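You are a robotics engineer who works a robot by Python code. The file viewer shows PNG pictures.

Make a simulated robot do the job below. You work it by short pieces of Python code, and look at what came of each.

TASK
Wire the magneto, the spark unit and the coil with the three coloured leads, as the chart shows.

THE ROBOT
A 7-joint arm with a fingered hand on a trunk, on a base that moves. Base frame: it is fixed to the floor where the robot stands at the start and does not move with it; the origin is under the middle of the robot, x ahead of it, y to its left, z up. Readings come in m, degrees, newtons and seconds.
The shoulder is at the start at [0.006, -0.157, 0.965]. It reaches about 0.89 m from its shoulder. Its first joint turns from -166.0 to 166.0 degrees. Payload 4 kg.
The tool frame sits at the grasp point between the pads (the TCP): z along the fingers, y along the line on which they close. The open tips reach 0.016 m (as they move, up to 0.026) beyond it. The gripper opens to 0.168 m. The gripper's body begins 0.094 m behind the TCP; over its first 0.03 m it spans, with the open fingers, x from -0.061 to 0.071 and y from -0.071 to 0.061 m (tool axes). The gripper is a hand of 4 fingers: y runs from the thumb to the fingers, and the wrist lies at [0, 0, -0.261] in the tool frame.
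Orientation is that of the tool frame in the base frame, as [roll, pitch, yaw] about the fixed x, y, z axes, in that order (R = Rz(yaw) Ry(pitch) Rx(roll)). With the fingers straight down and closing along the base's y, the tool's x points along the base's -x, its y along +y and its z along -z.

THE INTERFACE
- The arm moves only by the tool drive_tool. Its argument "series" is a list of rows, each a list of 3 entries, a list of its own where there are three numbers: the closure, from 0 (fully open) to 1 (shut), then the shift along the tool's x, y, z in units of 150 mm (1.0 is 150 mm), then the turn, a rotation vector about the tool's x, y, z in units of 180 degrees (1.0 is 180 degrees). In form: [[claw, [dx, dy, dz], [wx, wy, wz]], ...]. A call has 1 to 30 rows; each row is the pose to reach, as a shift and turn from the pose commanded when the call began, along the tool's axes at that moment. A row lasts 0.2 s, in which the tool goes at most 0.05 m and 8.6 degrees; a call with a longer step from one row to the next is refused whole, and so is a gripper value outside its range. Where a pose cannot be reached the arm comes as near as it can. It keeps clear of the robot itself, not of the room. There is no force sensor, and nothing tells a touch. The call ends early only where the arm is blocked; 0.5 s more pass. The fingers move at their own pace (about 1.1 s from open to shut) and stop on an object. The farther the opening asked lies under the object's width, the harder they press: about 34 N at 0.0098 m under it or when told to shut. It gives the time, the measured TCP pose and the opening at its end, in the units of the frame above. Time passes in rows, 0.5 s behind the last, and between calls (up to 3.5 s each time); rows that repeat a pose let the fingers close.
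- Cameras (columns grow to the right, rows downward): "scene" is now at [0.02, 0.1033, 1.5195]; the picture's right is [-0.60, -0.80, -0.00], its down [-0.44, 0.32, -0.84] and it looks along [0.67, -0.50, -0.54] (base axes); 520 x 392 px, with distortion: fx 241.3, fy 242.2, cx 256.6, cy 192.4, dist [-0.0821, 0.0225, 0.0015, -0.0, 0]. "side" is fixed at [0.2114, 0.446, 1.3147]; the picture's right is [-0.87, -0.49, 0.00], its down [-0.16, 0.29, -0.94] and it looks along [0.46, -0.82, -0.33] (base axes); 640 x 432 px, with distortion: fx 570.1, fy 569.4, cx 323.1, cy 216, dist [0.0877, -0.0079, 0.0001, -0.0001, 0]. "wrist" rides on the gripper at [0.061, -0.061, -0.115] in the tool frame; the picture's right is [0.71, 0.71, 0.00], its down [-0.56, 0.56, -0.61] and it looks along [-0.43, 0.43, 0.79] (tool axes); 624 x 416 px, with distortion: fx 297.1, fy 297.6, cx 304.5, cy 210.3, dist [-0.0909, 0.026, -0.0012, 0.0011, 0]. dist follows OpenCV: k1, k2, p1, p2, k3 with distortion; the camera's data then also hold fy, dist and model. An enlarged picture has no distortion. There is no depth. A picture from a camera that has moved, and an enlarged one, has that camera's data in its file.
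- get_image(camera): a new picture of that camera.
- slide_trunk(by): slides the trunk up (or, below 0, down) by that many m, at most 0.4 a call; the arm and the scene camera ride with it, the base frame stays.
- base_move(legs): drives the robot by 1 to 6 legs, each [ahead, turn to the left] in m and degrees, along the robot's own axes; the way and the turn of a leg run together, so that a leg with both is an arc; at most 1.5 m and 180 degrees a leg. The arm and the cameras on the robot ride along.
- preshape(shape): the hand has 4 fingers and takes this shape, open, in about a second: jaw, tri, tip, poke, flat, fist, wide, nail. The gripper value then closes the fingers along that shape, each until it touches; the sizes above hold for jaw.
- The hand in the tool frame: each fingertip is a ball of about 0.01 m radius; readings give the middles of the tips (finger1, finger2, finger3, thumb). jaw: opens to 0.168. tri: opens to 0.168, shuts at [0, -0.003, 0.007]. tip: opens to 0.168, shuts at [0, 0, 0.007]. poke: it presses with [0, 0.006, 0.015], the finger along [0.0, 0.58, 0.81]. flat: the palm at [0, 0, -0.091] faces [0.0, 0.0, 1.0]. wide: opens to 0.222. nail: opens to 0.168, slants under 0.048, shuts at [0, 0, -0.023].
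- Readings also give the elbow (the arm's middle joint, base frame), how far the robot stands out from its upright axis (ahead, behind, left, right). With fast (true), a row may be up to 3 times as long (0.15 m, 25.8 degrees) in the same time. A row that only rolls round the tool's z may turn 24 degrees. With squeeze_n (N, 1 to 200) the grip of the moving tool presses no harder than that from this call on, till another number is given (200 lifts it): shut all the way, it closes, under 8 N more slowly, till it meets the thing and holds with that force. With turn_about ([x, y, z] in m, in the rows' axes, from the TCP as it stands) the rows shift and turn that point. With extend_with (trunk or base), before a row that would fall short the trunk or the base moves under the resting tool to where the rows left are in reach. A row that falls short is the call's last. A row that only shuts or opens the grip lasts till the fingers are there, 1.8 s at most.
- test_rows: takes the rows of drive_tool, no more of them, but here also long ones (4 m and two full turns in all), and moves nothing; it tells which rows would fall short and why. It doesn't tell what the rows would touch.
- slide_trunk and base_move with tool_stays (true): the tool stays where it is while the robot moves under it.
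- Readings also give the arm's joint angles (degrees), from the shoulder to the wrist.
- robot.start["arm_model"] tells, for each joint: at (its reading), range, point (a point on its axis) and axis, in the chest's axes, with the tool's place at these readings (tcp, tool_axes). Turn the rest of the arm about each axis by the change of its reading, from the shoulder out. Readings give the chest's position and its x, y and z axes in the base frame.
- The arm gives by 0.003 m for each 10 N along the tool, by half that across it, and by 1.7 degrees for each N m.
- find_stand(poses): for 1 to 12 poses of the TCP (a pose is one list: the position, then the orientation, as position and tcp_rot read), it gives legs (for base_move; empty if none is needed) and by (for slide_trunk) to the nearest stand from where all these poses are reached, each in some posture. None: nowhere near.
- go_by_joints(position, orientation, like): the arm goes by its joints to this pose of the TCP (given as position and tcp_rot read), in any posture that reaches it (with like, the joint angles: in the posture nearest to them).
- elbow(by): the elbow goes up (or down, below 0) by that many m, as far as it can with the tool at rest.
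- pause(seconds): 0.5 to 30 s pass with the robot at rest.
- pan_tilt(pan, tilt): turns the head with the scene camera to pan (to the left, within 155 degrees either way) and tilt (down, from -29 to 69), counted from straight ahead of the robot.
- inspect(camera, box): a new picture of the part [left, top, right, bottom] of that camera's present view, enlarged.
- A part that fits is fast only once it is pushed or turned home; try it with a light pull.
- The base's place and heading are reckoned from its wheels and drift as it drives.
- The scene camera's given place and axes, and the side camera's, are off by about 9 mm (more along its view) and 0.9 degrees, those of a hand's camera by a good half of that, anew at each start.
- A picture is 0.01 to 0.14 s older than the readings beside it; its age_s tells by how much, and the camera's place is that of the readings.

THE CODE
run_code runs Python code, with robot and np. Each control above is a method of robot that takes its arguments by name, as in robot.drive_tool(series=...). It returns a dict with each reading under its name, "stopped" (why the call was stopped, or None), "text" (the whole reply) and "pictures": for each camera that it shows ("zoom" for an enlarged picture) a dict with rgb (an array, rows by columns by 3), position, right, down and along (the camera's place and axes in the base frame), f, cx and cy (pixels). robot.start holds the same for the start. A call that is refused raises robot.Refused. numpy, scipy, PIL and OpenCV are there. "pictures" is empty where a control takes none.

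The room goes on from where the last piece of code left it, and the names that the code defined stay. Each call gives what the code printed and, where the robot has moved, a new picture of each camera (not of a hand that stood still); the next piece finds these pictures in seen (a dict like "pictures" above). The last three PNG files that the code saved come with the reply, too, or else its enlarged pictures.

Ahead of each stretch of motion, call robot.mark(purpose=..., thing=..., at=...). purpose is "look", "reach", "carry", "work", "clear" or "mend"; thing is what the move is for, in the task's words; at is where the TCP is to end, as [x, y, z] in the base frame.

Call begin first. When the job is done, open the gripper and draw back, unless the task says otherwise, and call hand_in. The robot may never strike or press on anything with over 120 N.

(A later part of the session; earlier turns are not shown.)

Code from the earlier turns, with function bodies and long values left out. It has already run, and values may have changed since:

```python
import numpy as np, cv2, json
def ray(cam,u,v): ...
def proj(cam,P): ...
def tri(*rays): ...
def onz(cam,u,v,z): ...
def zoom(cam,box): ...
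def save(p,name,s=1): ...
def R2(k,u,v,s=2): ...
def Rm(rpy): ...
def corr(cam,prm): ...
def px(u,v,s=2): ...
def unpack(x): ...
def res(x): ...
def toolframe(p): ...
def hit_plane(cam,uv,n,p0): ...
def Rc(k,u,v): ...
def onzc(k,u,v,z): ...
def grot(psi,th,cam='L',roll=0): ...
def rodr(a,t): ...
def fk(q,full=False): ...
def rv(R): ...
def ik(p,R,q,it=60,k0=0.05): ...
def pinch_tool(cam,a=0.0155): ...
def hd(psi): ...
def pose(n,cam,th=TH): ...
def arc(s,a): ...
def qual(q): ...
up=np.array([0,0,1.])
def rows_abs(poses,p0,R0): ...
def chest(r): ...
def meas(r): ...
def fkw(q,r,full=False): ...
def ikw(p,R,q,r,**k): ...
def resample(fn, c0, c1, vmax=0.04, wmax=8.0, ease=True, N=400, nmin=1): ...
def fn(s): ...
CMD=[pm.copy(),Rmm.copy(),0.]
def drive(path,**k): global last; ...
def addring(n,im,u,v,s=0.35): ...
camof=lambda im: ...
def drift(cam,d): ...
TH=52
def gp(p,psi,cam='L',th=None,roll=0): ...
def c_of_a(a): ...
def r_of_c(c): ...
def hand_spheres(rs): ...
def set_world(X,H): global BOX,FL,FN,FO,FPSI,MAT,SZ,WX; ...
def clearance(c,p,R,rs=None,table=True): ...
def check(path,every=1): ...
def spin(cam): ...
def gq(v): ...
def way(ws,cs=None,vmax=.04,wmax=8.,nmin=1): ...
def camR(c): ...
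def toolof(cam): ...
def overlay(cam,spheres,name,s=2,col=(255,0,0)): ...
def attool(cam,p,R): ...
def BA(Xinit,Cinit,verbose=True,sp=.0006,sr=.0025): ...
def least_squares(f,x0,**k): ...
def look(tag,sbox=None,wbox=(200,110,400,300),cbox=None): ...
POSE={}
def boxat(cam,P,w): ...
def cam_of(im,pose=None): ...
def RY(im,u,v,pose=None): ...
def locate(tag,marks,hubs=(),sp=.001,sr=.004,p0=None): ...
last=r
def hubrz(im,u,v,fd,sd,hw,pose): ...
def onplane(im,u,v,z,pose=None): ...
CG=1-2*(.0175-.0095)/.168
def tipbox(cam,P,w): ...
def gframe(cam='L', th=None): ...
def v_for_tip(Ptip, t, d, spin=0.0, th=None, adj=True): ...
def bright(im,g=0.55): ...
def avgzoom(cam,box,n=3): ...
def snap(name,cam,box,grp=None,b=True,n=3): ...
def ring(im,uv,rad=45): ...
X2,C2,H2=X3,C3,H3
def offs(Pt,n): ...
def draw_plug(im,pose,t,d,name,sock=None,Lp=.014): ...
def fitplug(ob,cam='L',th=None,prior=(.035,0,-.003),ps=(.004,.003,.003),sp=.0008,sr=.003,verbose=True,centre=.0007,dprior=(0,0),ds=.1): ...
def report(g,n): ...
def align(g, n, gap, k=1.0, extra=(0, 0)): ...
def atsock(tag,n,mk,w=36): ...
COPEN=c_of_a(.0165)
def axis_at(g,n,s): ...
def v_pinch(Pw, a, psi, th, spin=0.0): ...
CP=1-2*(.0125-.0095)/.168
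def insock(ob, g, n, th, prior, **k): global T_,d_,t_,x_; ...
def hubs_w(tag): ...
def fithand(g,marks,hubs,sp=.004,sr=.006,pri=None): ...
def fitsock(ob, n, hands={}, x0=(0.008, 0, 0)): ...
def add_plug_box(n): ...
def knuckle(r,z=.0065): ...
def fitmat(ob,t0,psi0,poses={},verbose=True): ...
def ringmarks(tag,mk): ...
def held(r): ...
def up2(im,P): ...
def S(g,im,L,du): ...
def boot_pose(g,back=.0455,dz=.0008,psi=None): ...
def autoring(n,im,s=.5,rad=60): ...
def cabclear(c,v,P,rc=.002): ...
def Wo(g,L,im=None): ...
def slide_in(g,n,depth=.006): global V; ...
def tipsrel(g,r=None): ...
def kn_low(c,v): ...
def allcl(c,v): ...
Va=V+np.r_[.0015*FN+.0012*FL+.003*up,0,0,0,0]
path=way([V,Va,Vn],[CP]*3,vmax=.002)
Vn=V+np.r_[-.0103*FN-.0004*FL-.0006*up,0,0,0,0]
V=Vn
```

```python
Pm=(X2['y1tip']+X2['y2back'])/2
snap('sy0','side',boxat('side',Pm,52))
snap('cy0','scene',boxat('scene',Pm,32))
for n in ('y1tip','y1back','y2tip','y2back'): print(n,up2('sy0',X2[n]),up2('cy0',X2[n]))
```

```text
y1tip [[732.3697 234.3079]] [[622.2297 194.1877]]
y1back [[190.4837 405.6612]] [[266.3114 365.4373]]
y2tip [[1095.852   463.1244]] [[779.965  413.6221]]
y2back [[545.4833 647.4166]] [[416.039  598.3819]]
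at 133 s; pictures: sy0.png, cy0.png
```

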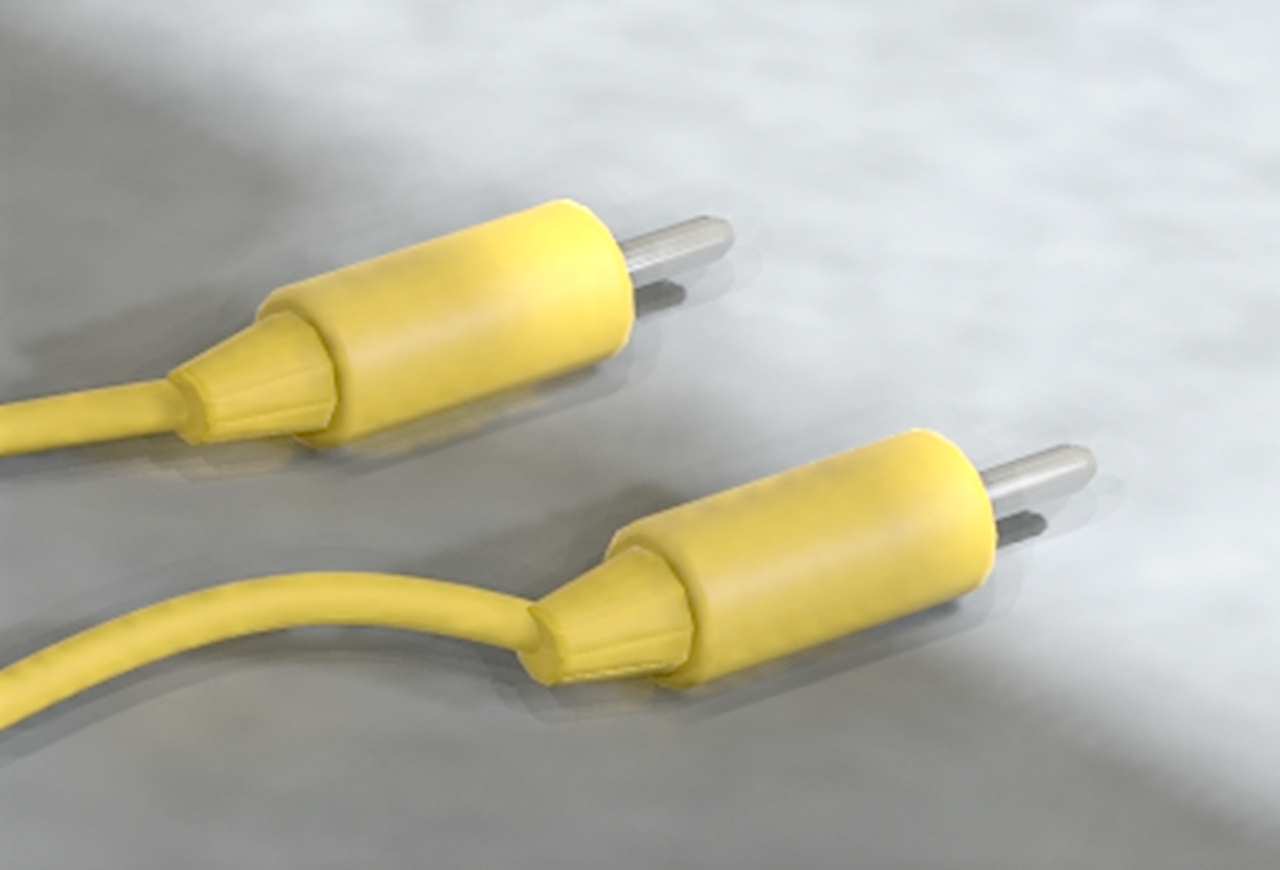

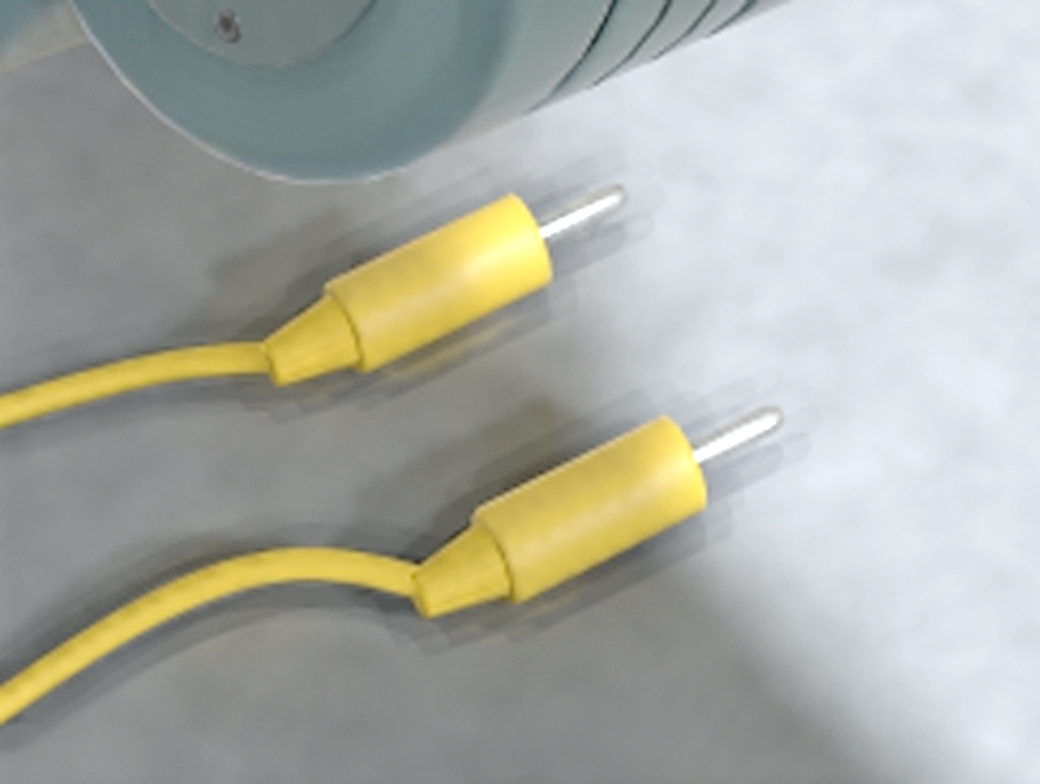

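```python
ty1=X2['y1tip'].copy();d=ty1-X2['y1back'];py1=np.degrees(np.arctan2(d[1],d[0]))
g=ty1-.0342*hd(py1);g[2]=.8085;Vg=np.r_[g,py1,TH,0,0];print(Vg)
Vh=Vg+np.r_[.019*up,0,0,0,0]
w1=V+np.r_[-.014*FN+.008*up,0,-2,0,0]
ws=[V,w1,np.r_[.655,-.36,.876,-12,56,0,0],np.r_[.585,-.385,.872,-66,TH,0,0],np.r_[.543,-.402,.848,-110,TH,0,0],Vh]
pathY=[(COPEN,)+gq(V)]*2+way(ws,[COPEN]*6,vmax=.03,wmax=7.5)
check(pathY,2);print(len(pathY))
print(robot.test_rows(series=rows_abs(pathY+[(COPEN,)+gq(Vg)],CMD[0],CMD[1]))['text'])
print(last['text'])
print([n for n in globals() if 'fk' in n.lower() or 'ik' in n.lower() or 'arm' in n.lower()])
```

```text
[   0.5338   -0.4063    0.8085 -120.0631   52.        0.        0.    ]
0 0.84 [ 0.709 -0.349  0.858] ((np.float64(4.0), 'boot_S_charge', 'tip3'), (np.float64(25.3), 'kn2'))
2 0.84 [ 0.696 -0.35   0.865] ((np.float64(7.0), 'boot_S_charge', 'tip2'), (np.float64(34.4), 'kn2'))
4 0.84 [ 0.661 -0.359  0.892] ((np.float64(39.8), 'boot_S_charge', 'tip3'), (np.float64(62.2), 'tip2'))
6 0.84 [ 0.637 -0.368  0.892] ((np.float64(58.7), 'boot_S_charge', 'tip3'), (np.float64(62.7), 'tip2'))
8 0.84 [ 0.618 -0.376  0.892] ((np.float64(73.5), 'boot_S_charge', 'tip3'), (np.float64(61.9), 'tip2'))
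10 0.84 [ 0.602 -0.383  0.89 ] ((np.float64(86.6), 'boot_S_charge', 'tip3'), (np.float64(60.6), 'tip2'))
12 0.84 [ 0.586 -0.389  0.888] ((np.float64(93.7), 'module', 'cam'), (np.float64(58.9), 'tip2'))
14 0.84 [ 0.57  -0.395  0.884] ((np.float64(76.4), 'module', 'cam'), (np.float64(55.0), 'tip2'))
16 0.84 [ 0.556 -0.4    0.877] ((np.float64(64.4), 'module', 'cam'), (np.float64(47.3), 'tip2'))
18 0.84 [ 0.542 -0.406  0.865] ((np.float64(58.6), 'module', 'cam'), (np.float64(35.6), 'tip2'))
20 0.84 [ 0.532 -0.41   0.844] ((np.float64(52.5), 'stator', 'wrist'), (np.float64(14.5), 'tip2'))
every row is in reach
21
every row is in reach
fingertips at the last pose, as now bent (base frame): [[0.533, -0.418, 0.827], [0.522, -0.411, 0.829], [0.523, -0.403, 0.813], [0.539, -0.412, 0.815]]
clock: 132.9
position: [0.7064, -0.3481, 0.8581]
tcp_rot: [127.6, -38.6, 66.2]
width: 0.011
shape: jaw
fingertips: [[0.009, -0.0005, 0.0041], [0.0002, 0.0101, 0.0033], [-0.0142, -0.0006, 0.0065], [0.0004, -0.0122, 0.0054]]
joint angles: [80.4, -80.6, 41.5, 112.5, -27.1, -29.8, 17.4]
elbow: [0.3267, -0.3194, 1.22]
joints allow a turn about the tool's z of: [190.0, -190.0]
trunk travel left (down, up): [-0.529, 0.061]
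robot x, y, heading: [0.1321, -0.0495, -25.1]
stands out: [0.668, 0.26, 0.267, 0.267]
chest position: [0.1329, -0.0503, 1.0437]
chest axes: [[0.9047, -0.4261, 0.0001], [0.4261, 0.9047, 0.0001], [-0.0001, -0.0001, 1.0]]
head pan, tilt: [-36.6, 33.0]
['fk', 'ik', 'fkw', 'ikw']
at 133 s; pictures: scene, wrist, side
```

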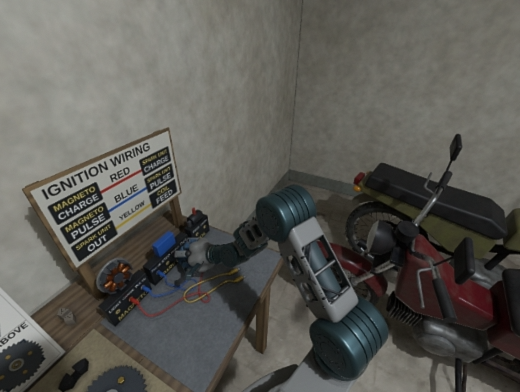

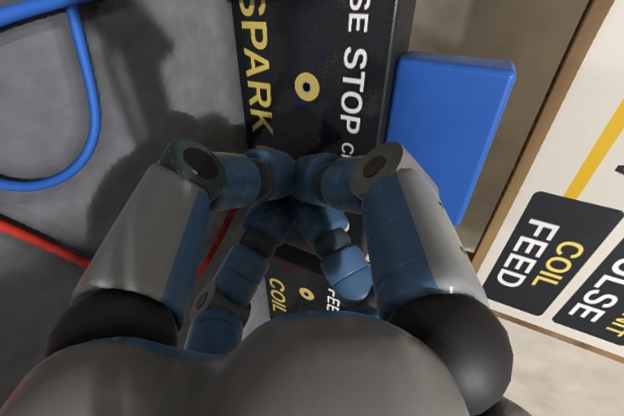

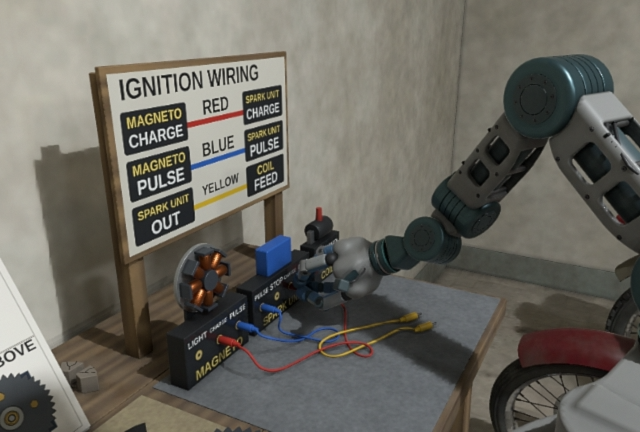

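```python
q=np.array(last['joint angles'],float)
for i,(c,p,R) in enumerate(pathY+[(0,)+gq(Vg)]):
    q,e=ikw(p,R,q,last,it=15,k0=0.0)
    if i%4==0 or i==len(pathY): js=fkw(q,last,True)[2];print(i,np.round(q),round(e,4),np.round(js[3:],3).tolist())
```

```text
0 [ 80. -81.  42. 112. -27. -30.  17.] 0.0 [[0.325, -0.321, 1.216], [0.438, -0.374, 1.042], [0.479, -0.356, 0.982], [0.541, -0.354, 0.949]]
4 [ 79. -88.  24. 126.  -7. -26.  38.] 0.0 [[0.28, -0.278, 1.268], [0.41, -0.318, 1.102], [0.448, -0.321, 1.037], [0.505, -0.331, 0.998]]
8 [  72. -105.   22.  131.   36.  -13.   86.] 0.0 [[0.295, -0.223, 1.274], [0.422, -0.206, 1.102], [0.455, -0.246, 1.048], [0.498, -0.281, 1.006]]
12 [  65. -109.   29.  121.   54.   14.  109.] 0.0 [[0.338, -0.192, 1.255], [0.465, -0.149, 1.087], [0.505, -0.2, 1.049], [0.527, -0.251, 1.006]]
16 [ 56. -99.  40. 107.  64.  36. 118.] 0.0 [[0.398, -0.181, 1.221], [0.538, -0.137, 1.064], [0.575, -0.196, 1.037], [0.57, -0.251, 0.994]]
20 [ 48. -84.  52.  93.  71.  51. 124.] 0.0 [[0.459, -0.193, 1.177], [0.608, -0.165, 1.025], [0.635, -0.232, 1.005], [0.607, -0.28, 0.961]]
21 [ 49. -85.  55.  92.  69.  50. 126.] 0.0 [[0.464, -0.193, 1.166], [0.607, -0.166, 1.008], [0.635, -0.232, 0.986], [0.607, -0.28, 0.942]]
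at 133 s; pictures: none, as the robot has not moved
```

```python
robot.mark(purpose='reach',thing='first plug of the yellow lead',at=list(map(float,gq(Vg)[0])))
drive(pathY,squeeze_n=3);V=Vh
POSE['gy']=(CMD[0].copy(),CMD[1].copy(),last)
snap('wy','wrist',[150,120,350,254],'gy')
snap('sy','side',boxat('side',np.array([.53,-.41,.825]),60))
snap('cy','scene',boxat('scene',np.array([.53,-.41,.825]),50))
```

```text
t 138.2 pos [ 0.5314 -0.4079  0.843 ] err mm [-0.4  1.9 -1. ] deg [ 0.07 -0.   -0.09] w 0.0284 q [50.2, -86.4, 53.4, 90.6, 71.8, 51.4, 122.6] chest z 1.0461
tips [[0.0226, -0.0002, 0.0066], [-0.0001, 0.0223, 0.0068], [-0.0228, 0.0001, 0.0079], [0.0, -0.0227, 0.0056]]
at 138 s; pictures: scene, wrist, side, wy.png, sy.png, cy.png
```

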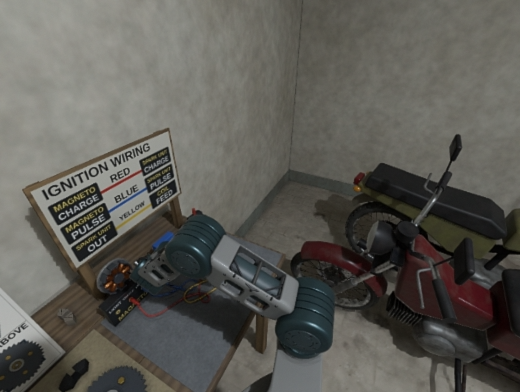

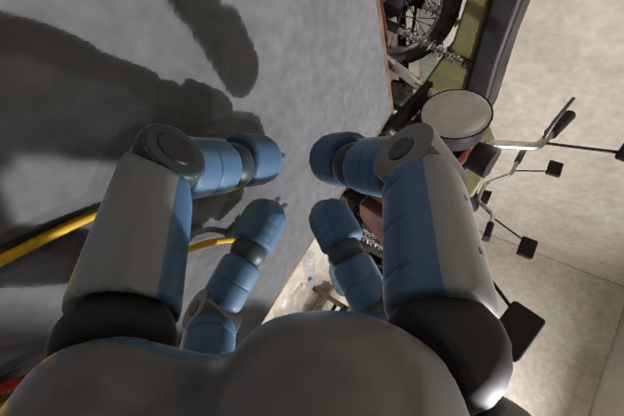

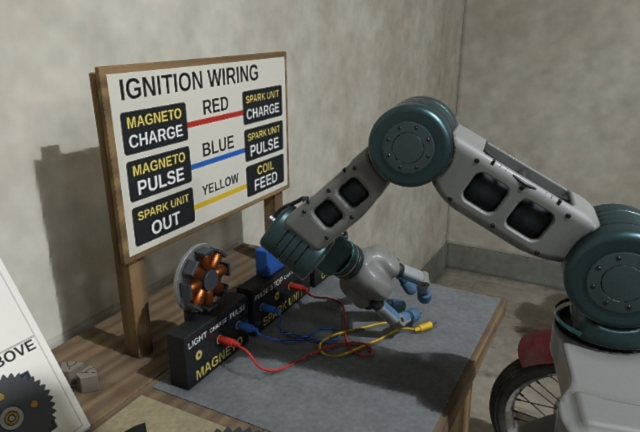

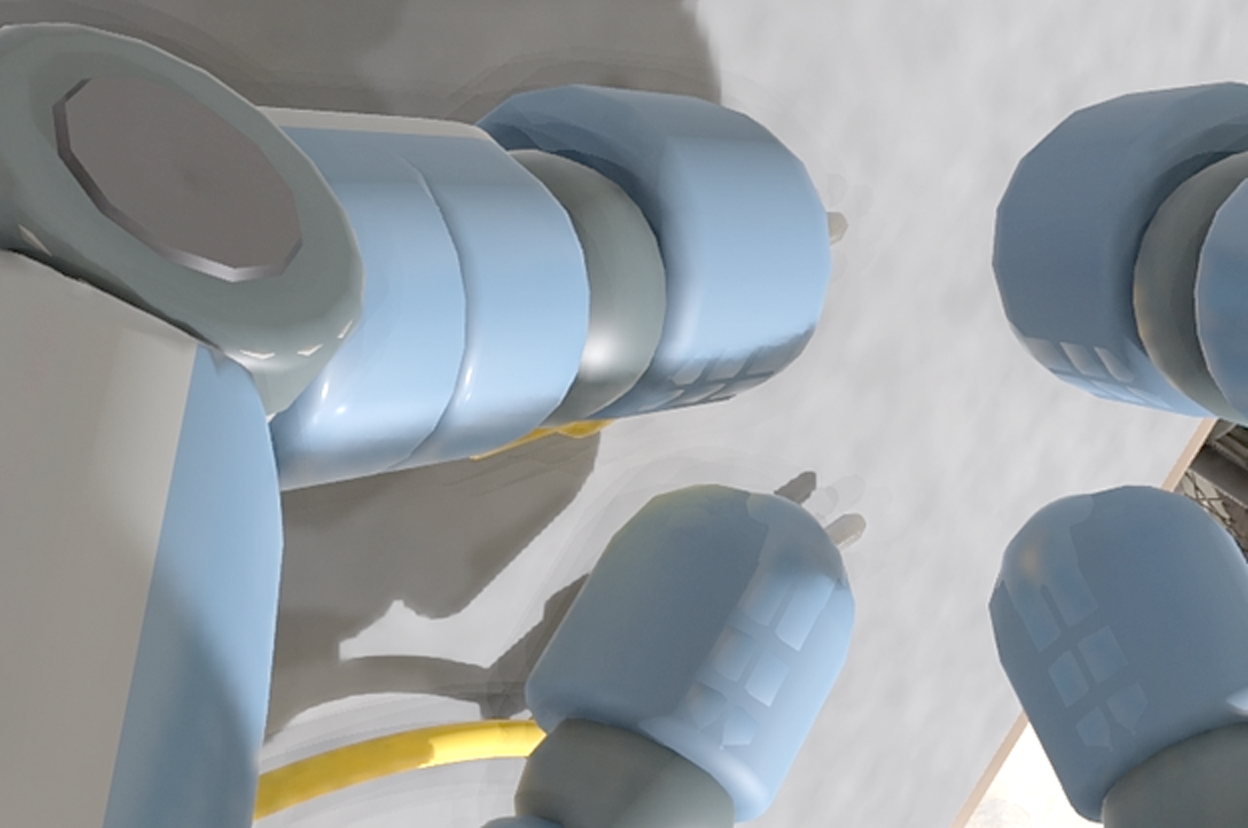

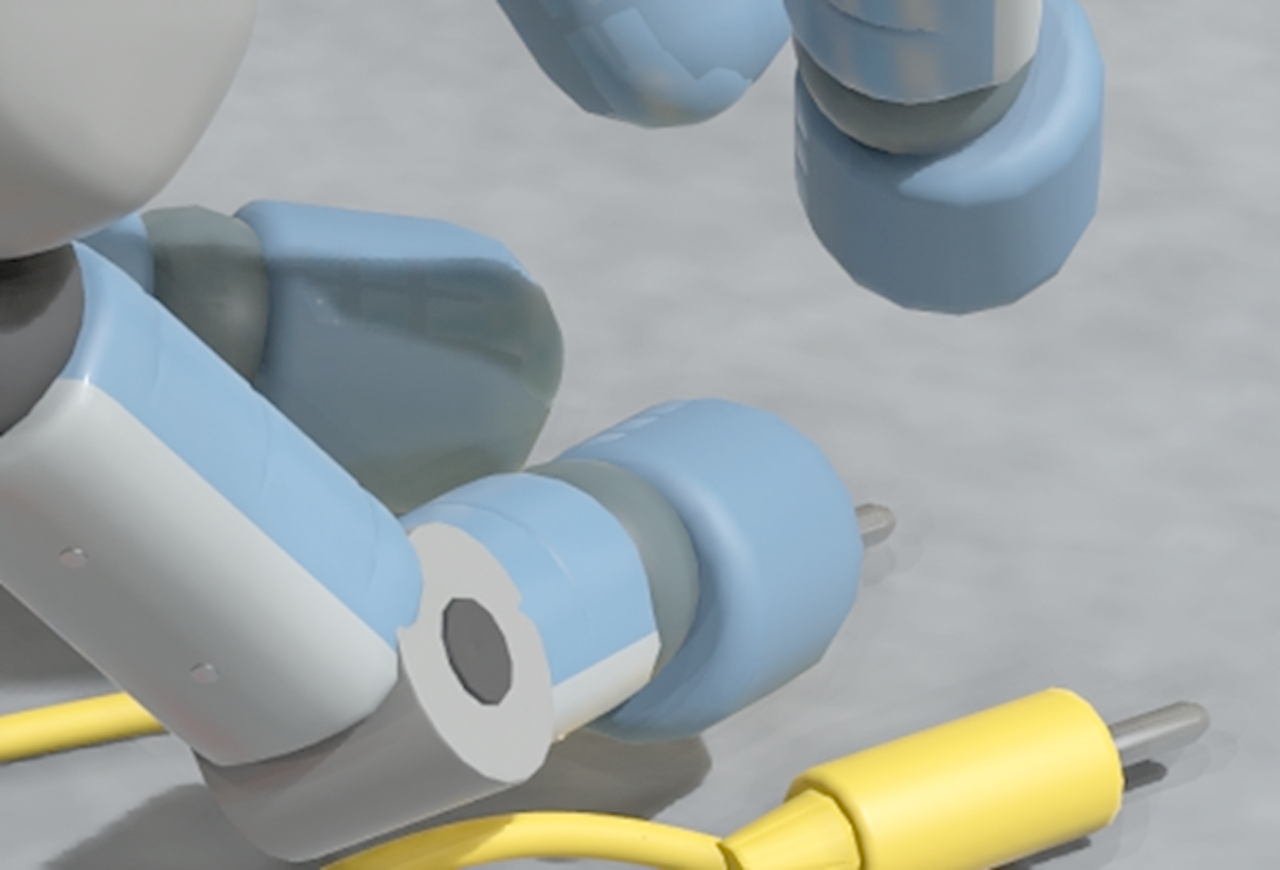

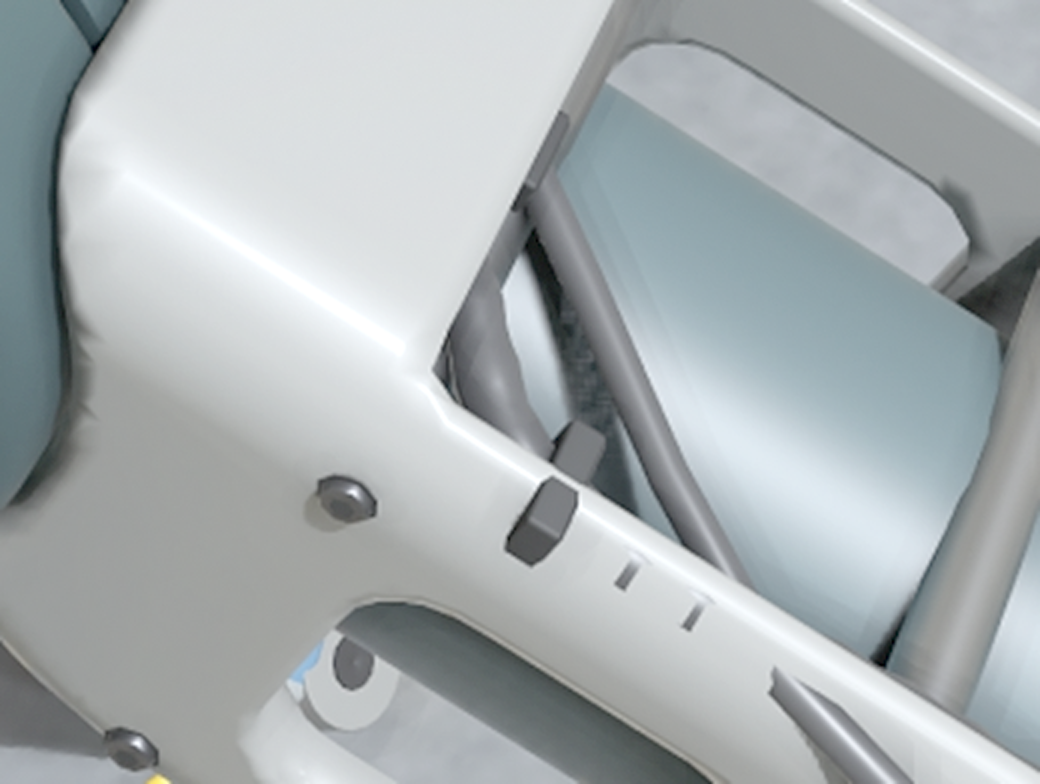

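```python
k=knuckle(.0233,.007)
mk=[('gy','wy','mark',843,221,.4,X2['y1tip']),('gy','wy','mark',861,522,.4,X2['y2tip'])]
hub=[('gy','sy','hub',477,651,.6,np.array([-k[0],.0104,k[1]]))]
a=fithand('gy',mk,[],sp=.002,sr=.004);b=fithand('gy',mk,hub,sp=.002,sr=.004)
dev=b[0]-CMD[0];print(dev,dev@hd(py1),dev@hd(py1+90))
print(onplane('wy',843,221,H2[2])-X2['y1tip'],onplane('wy',861,522,H2[2])-X2['y2tip'])
```

```text
gy dev [-0.97  2.05 -0.94] +- [1.33 0.59 1.05] [0.02 0.   0.01] +- [0.23 0.22 0.22] res [ 0.6  0.  -0.4  0.1]
gy dev [-0.25  2.2  -0.22] +- [0.5  0.41 0.48] [ 0.13 -0.03  0.02] +- [0.2  0.22 0.22] res [ 0.9  0.2 -0.4  0.4 -0.3  0.8]
[-0.0002  0.0022 -0.0002] -0.0017754087917767258 -0.0013160649892739952
[ 0.0002 -0.0027  0.0002] [-0.     -0.0022  0.0003]
at 138 s; pictures: none, as the robot has not moved
```

```python
Vg2=Vg+np.r_[.0002,-.0022,0,0,0,0,0]+np.r_[.0004*hd(py1),0,0,0,0]
def descend_pinch(Vg2,sq=3.5):
    global V
    path=way([V,Vg2+np.r_[.011*up,0,0,0,0],Vg2],[COPEN]*3,vmax=.0055)
    path[-1:]=[(COPEN,)+gq(Vg2+np.r_[.0015*up,0,0,0,0]),(COPEN,)+gq(Vg2)]
    path=[(COPEN,p,R) for c,p,R in path]
    r=drive(path+[(CG,)+gq(Vg2)]*7,squeeze_n=sq);V=Vg2;return r
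descend_pinch(Vg2)
POSE['gz']=(CMD[0].copy(),CMD[1].copy(),last)
snap('wz','wrist',[215,140,335,220],'gz')
snap('sz','side',boxat('side',np.array([.53,-.41,.815]),60))
```

```text
t 141.0 pos [ 0.5323 -0.4098  0.8266] err mm [0.5 2.5 1.6] deg [ 0.24 -0.1   0.12] w 0.0177 q [50.7, -86.5, 56.0, 89.6, 69.6, 50.4, 124.9] chest z 1.0461
tips [[0.0128, 0.0002, 0.004], [-0.0007, 0.0124, 0.0041], [-0.0183, 0.0001, 0.0055], [-0.0001, -0.0176, 0.0058]]
at 141 s; pictures: scene, wrist, side, wz.png, sz.png
```

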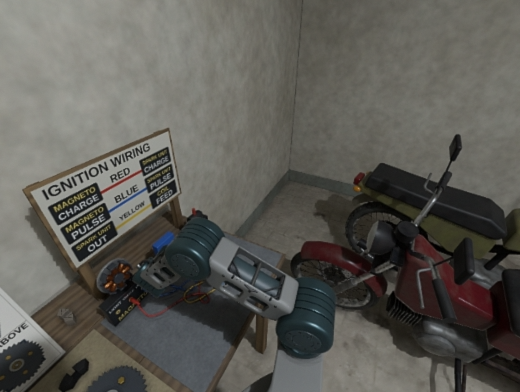

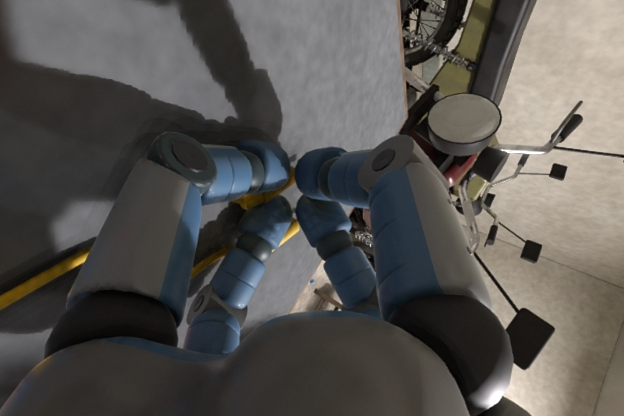

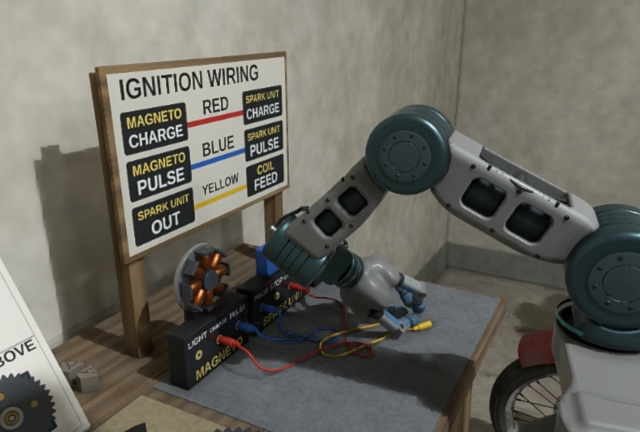

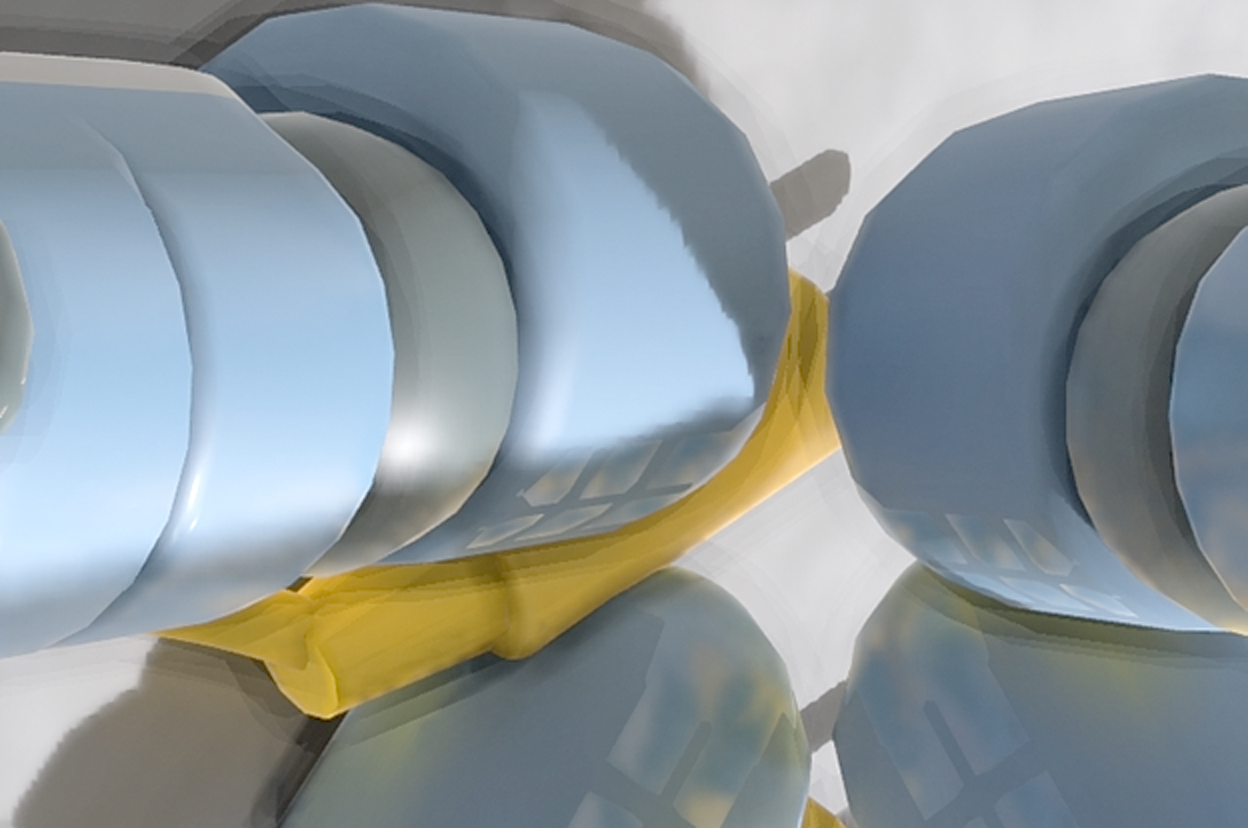

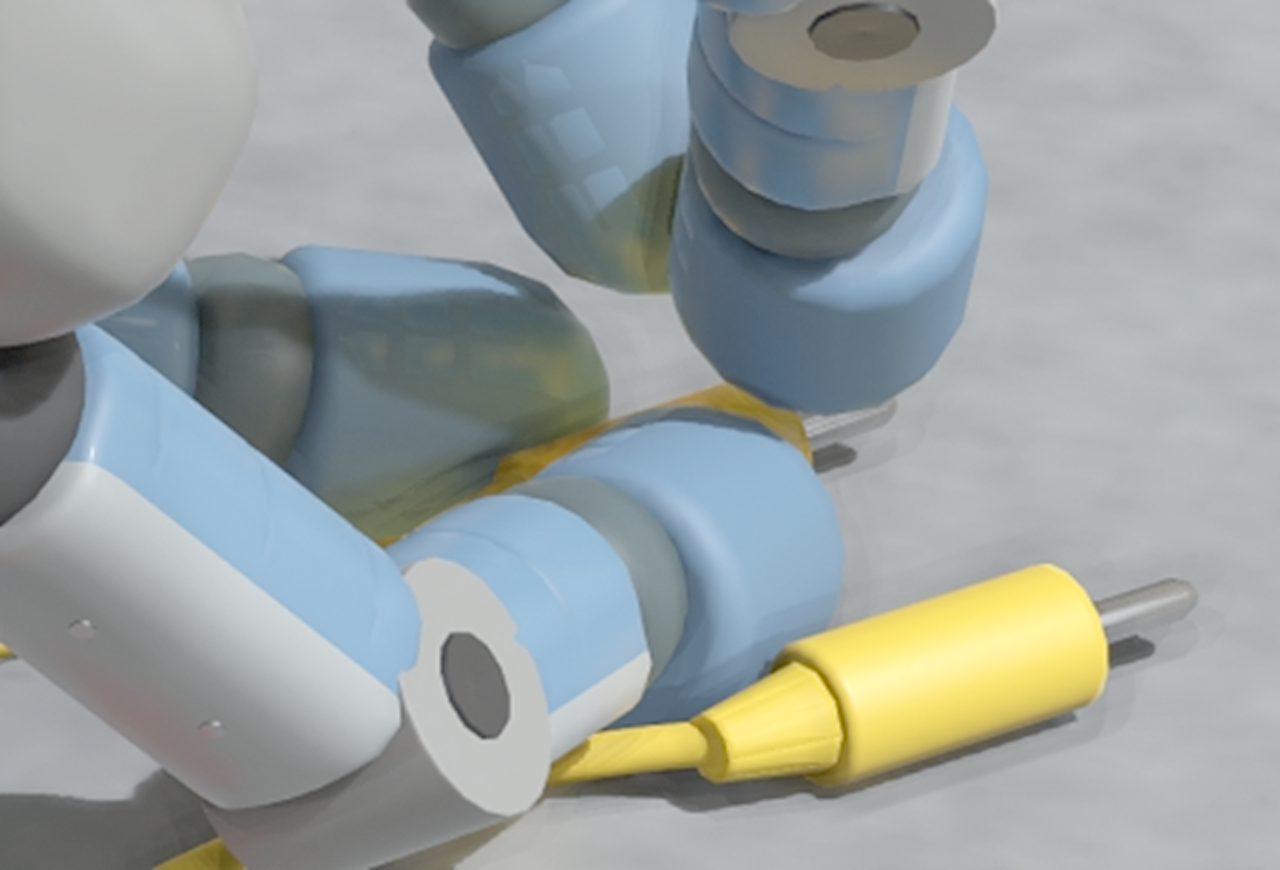

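```python
G=gframe('L');t_=pinch_tool('L')+G@np.array([.0350,.0008,-.0008]);d_=G@np.array([1.,.02,.005]);d_/=np.linalg.norm(d_)
Vs=v_for_tip(X2['S_out']-.0055*FN,t_,d_)+np.r_[0.0005,.0004,-.0004,0,0,0,0];print(Vs)
V2=V+np.r_[.012*up,0,0,0,0]
ws=[V2,np.r_[.562,-.412,.846,-95,TH,0,0],np.r_[.622,-.412,.857,-45,TH,0,0],np.r_[.672,-.401,.853,-8,TH,0,0],Vs+np.r_[-.011*FN+.0008*up,0,0,0,0],Vs]
p2=way(ws,[CG]*len(ws),vmax=.018,wmax=6.5);check(p2,3);print(len(p2))
ok='every row is in reach' in robot.test_rows(series=rows_abs(p2,CMD[0],CMD[1]))['text']
if ok and min(clearance(*x)[0][0] for x in p2)>5:
    robot.mark(purpose='carry',thing='yellow lead to spark unit OUT',at=list(map(float,gq(Vs)[0])))
    r=drive(way([V,V2],[CG]*2,vmax=.004,nmin=3));V=V2
    if held(r):
        drive(p2);V=Vs
        mkW=atsock('A1','S_out',['S_stop','C_feed','C_earth'])
```

```text
[ 0.7021 -0.3952  0.8481 -0.0003 51.7135  0.      0.    ]
0 0.9 [ 0.535 -0.413  0.841] ((np.float64(57.5), 'boot_S_charge', 'cam'), (np.float64(14.8), 'tip2'))
3 0.9 [ 0.558 -0.416  0.861] ((np.float64(57.2), 'module', 'cam'), (np.float64(34.7), 'tip2'))
6 0.9 [ 0.581 -0.416  0.868] ((np.float64(66.8), 'module', 'cam'), (np.float64(41.7), 'tip2'))
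9 0.9 [ 0.605 -0.416  0.872] ((np.float64(81.4), 'boot_S_charge', 'kn3'), (np.float64(46.0), 'tip2'))
12 0.9 [ 0.629 -0.415  0.873] ((np.float64(73.0), 'boot_S_charge', 'dist3'), (np.float64(47.2), 'tip2'))
15 0.9 [ 0.653 -0.409  0.872] ((np.float64(56.5), 'boot_S_charge', 'tip3'), (np.float64(45.8), 'tip2'))
18 0.9 [ 0.682 -0.399  0.868] ((np.float64(31.4), 'boot_S_charge', 'tip3'), (np.float64(41.9), 'tip2'))
20 0.9 [ 0.706 -0.395  0.865] ((np.float64(13.0), 'spark', 'tip0'), (np.float64(38.4), 'tip2'))
every row is in reach
21
t 142.2 pos [ 0.5313 -0.4117  0.8368] err mm [-0.5  0.6 -0.2] deg [-0.01 -0.05  0.11] w 0.0177 q [50.3, -86.1, 54.4, 90.3, 70.8, 50.7, 123.4] chest z 1.0461
tips [[0.0146, -0.0001, 0.0048], [0.0, 0.0143, 0.0038], [-0.0187, -0.0001, 0.0063], [-0.0001, -0.0176, 0.0058]]
t 146.8 pos [ 0.7075 -0.3944  0.8655] err mm [1.3 0.8 0.9] deg [-0.16 -0.24  0.09] w 0.017 q [76.9, -73.7, 36.6, 106.9, -22.5, -10.9, 21.8] chest z 1.0425
tips [[0.0134, -0.0002, 0.005], [-0.0001, 0.013, 0.0051], [-0.0168, 0.0001, 0.0051], [0.0002, -0.0172, 0.0064]]
not in view S_stop
C_feed wA1m1 [604.3 397.3] off [-9.7 -7. ] axes [25.5 58.8]
C_earth wA1m2 [608.5 390.2] off [-7.6 -9.1] axes [22.8 48.2]
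at 147 s; pictures: scene, wrist, side, sA1.png, wA1.png
```

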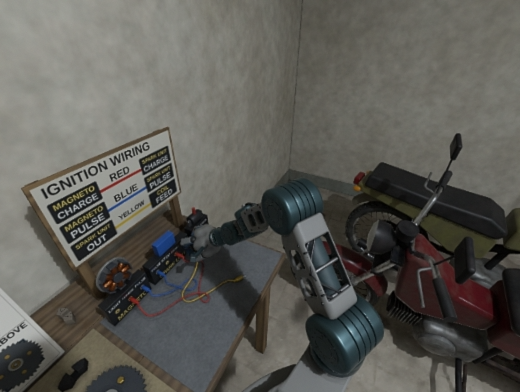

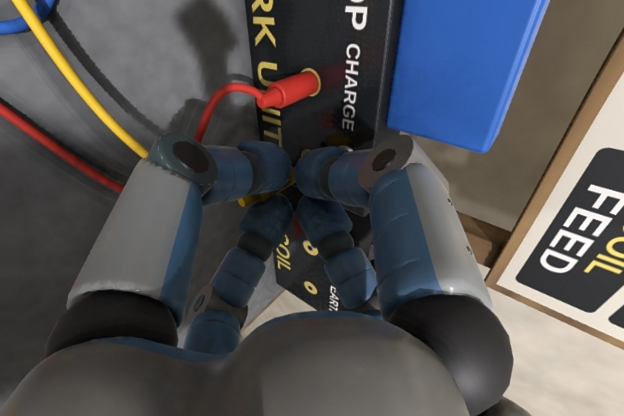

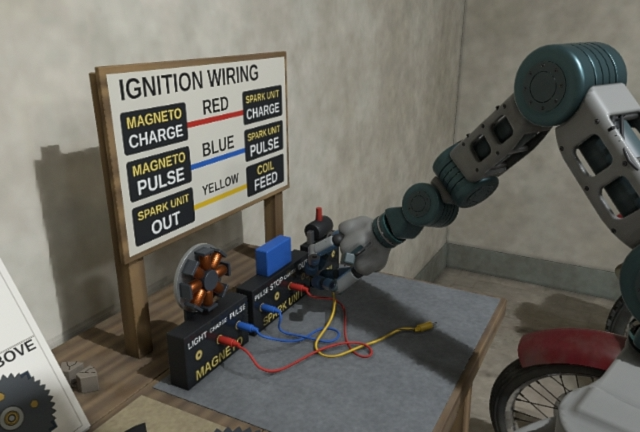

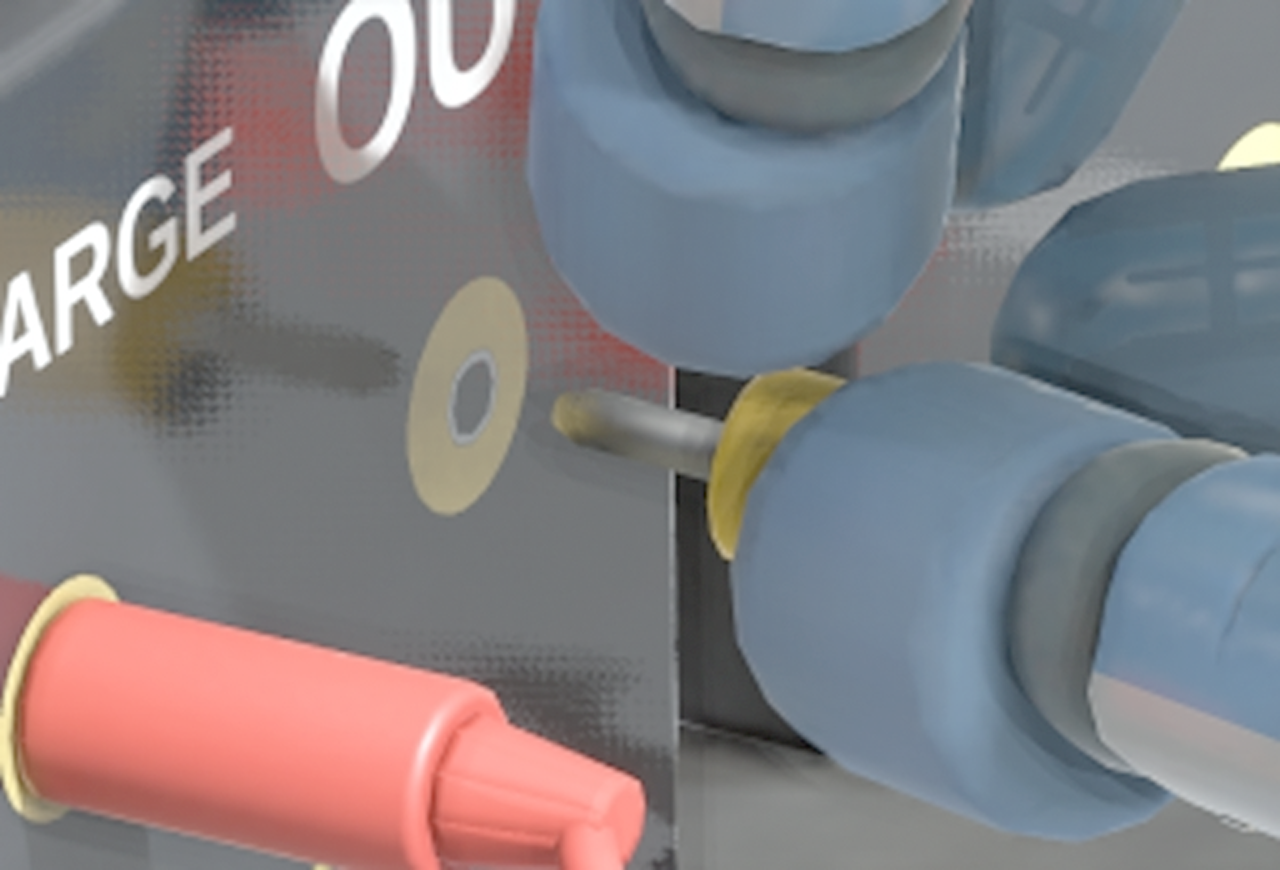

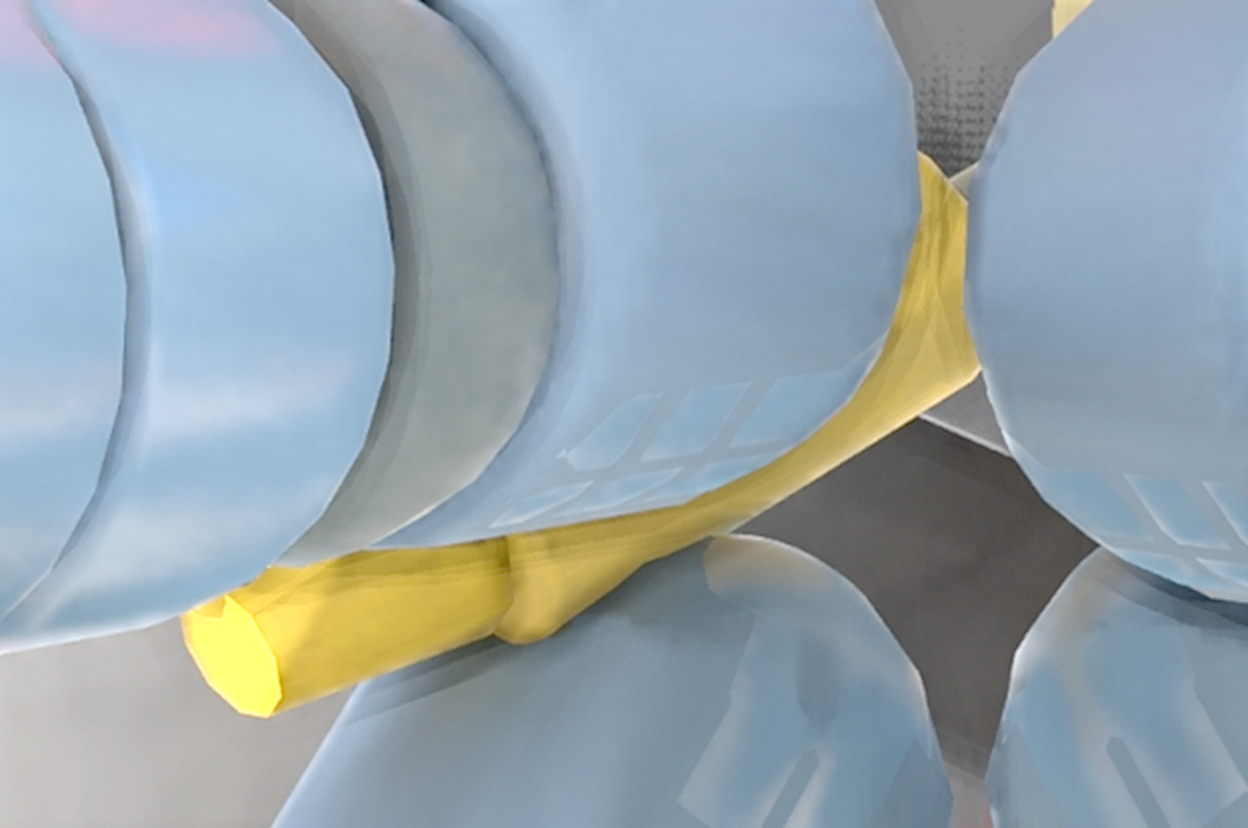

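```python
du=up2('sA1',X2['S_out'])[0]-np.array([473,397]);print(du)
obA=S('gA1','sA1',[('tip',559,413,.25),('pin',590,446,.15),('pin',705,477,.15),('pin',598,389,.15),('pin',720,421,.15),('frim',707,497,.2),('frim',748,382,.2),('frim',718,547,.2),('edge',805,369,.2),('edge',843,378,.2)],du)
wA=[('edge',975,378,.12),('edge',740,530,.12),('frim',922,152,.2),('frim',950,180,.2),('frim',966,200,.2),('pin',950,180,.15),('pin',975,166,.15),('back',232,655,.4),('rrim',527,644,.3)]
obA+=Wo('gA1',wA)+mkW
t_,d_,T_,x_=fitplug(obA,prior=(.035,0,-.002),sp=.001)
report('gA1','S_out');tipsrel('gA1')
snap('wA1b','wrist',[225,155,315,215],'gA1')
Vn=align('gA1','S_out',.0008,k=.7);print(V,Vn)
```

```text
[-7.269  -3.6386]
tip fwd/left/up mm [34.88  0.74 -1.15] +- [0.44 0.4  0.41] yaw,pitch [-0.5  1.3] +- [0.7 0.7]
gA1 dev [-0.73 -0.12  1.38] [-0.19 -0.05  0.13]
res [-0.6 -1.2 -1.  -0.8 -0.6 -0.6  0.  -0.3 -0.3 -0.4 -0.2 -0.9  0.7  0.7  0.6  0.7 -0.4 -0.5 -0.6  0.3 -1.5 -1.5 -0.8  0.6 -0.2]
tip from S_out fwd/left/up [-5.84  0.24  0.65] dir left/up deg [-1.5  1. ]
f1 [-20.7   8.8  22.4] from axis 24.1
f2 [-20.6 -10.1  22.2] from axis 24.4
f3 [-33.9 -12.9   6. ] from axis 14.3
th [-33.2  11.3   5. ] from axis 12.4
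[ 0.7021 -0.3952  0.8481 -0.0003 51.7135  0.      0.    ] [ 0.7072 -0.396   0.8479  1.0317 50.9885  0.      0.    ]
at 147 s; pictures: wA1b.png
```

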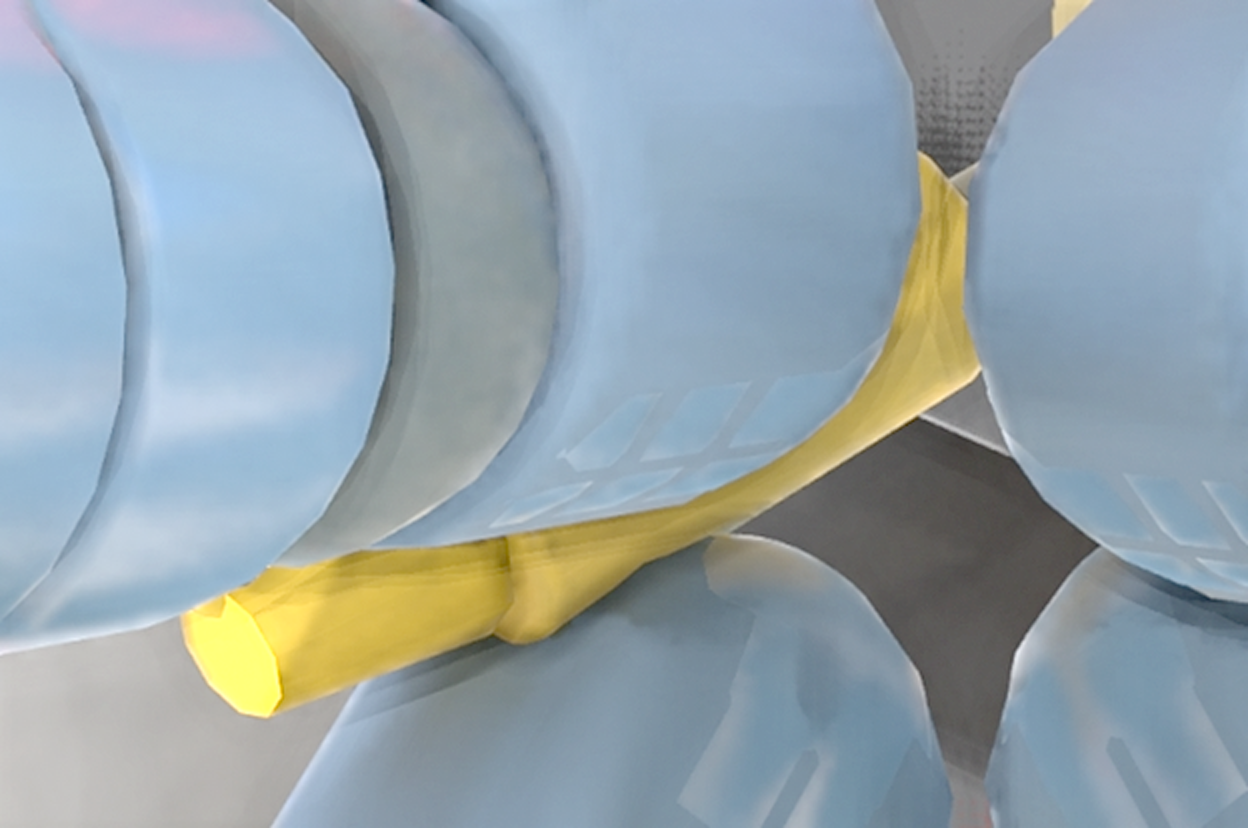

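```python
Vn=V+np.r_[.0048*FN-.0002*FL-.0003*up,0,0,0,0]
robot.mark(purpose='work',thing='yellow lead into spark unit OUT',at=list(map(float,gq(Vn+np.r_[.005*FN,0,0,0,0])[0])))
drive(way([V,Vn],[CG]*2,vmax=.0025,nmin=2));V=Vn
mkW=atsock('A2','S_out',['C_feed','C_earth'])
```

```text
t 147.7 pos [ 0.7111 -0.3945  0.8658] err mm [0.1 0.8 1.5] deg [-0.08 -0.29 -0.01] w 0.017 q [76.2, -73.4, 37.0, 106.3, -22.2, -10.9, 22.2] chest z 1.0425
tips [[0.0134, -0.0002, 0.005], [-0.0001, 0.013, 0.0051], [-0.0168, 0.0001, 0.0051], [0.0002, -0.0172, 0.0064]]
C_feed wA2m0 [610.9 393.9] off [-6.7 -8.3] axes [29.8 55.8]
C_earth wA2m1 [610.2 393.8] off [-7.  -7.3] axes [22.4 48.8]
at 148 s; pictures: scene, wrist, side, sA2.png, wA2.png
```

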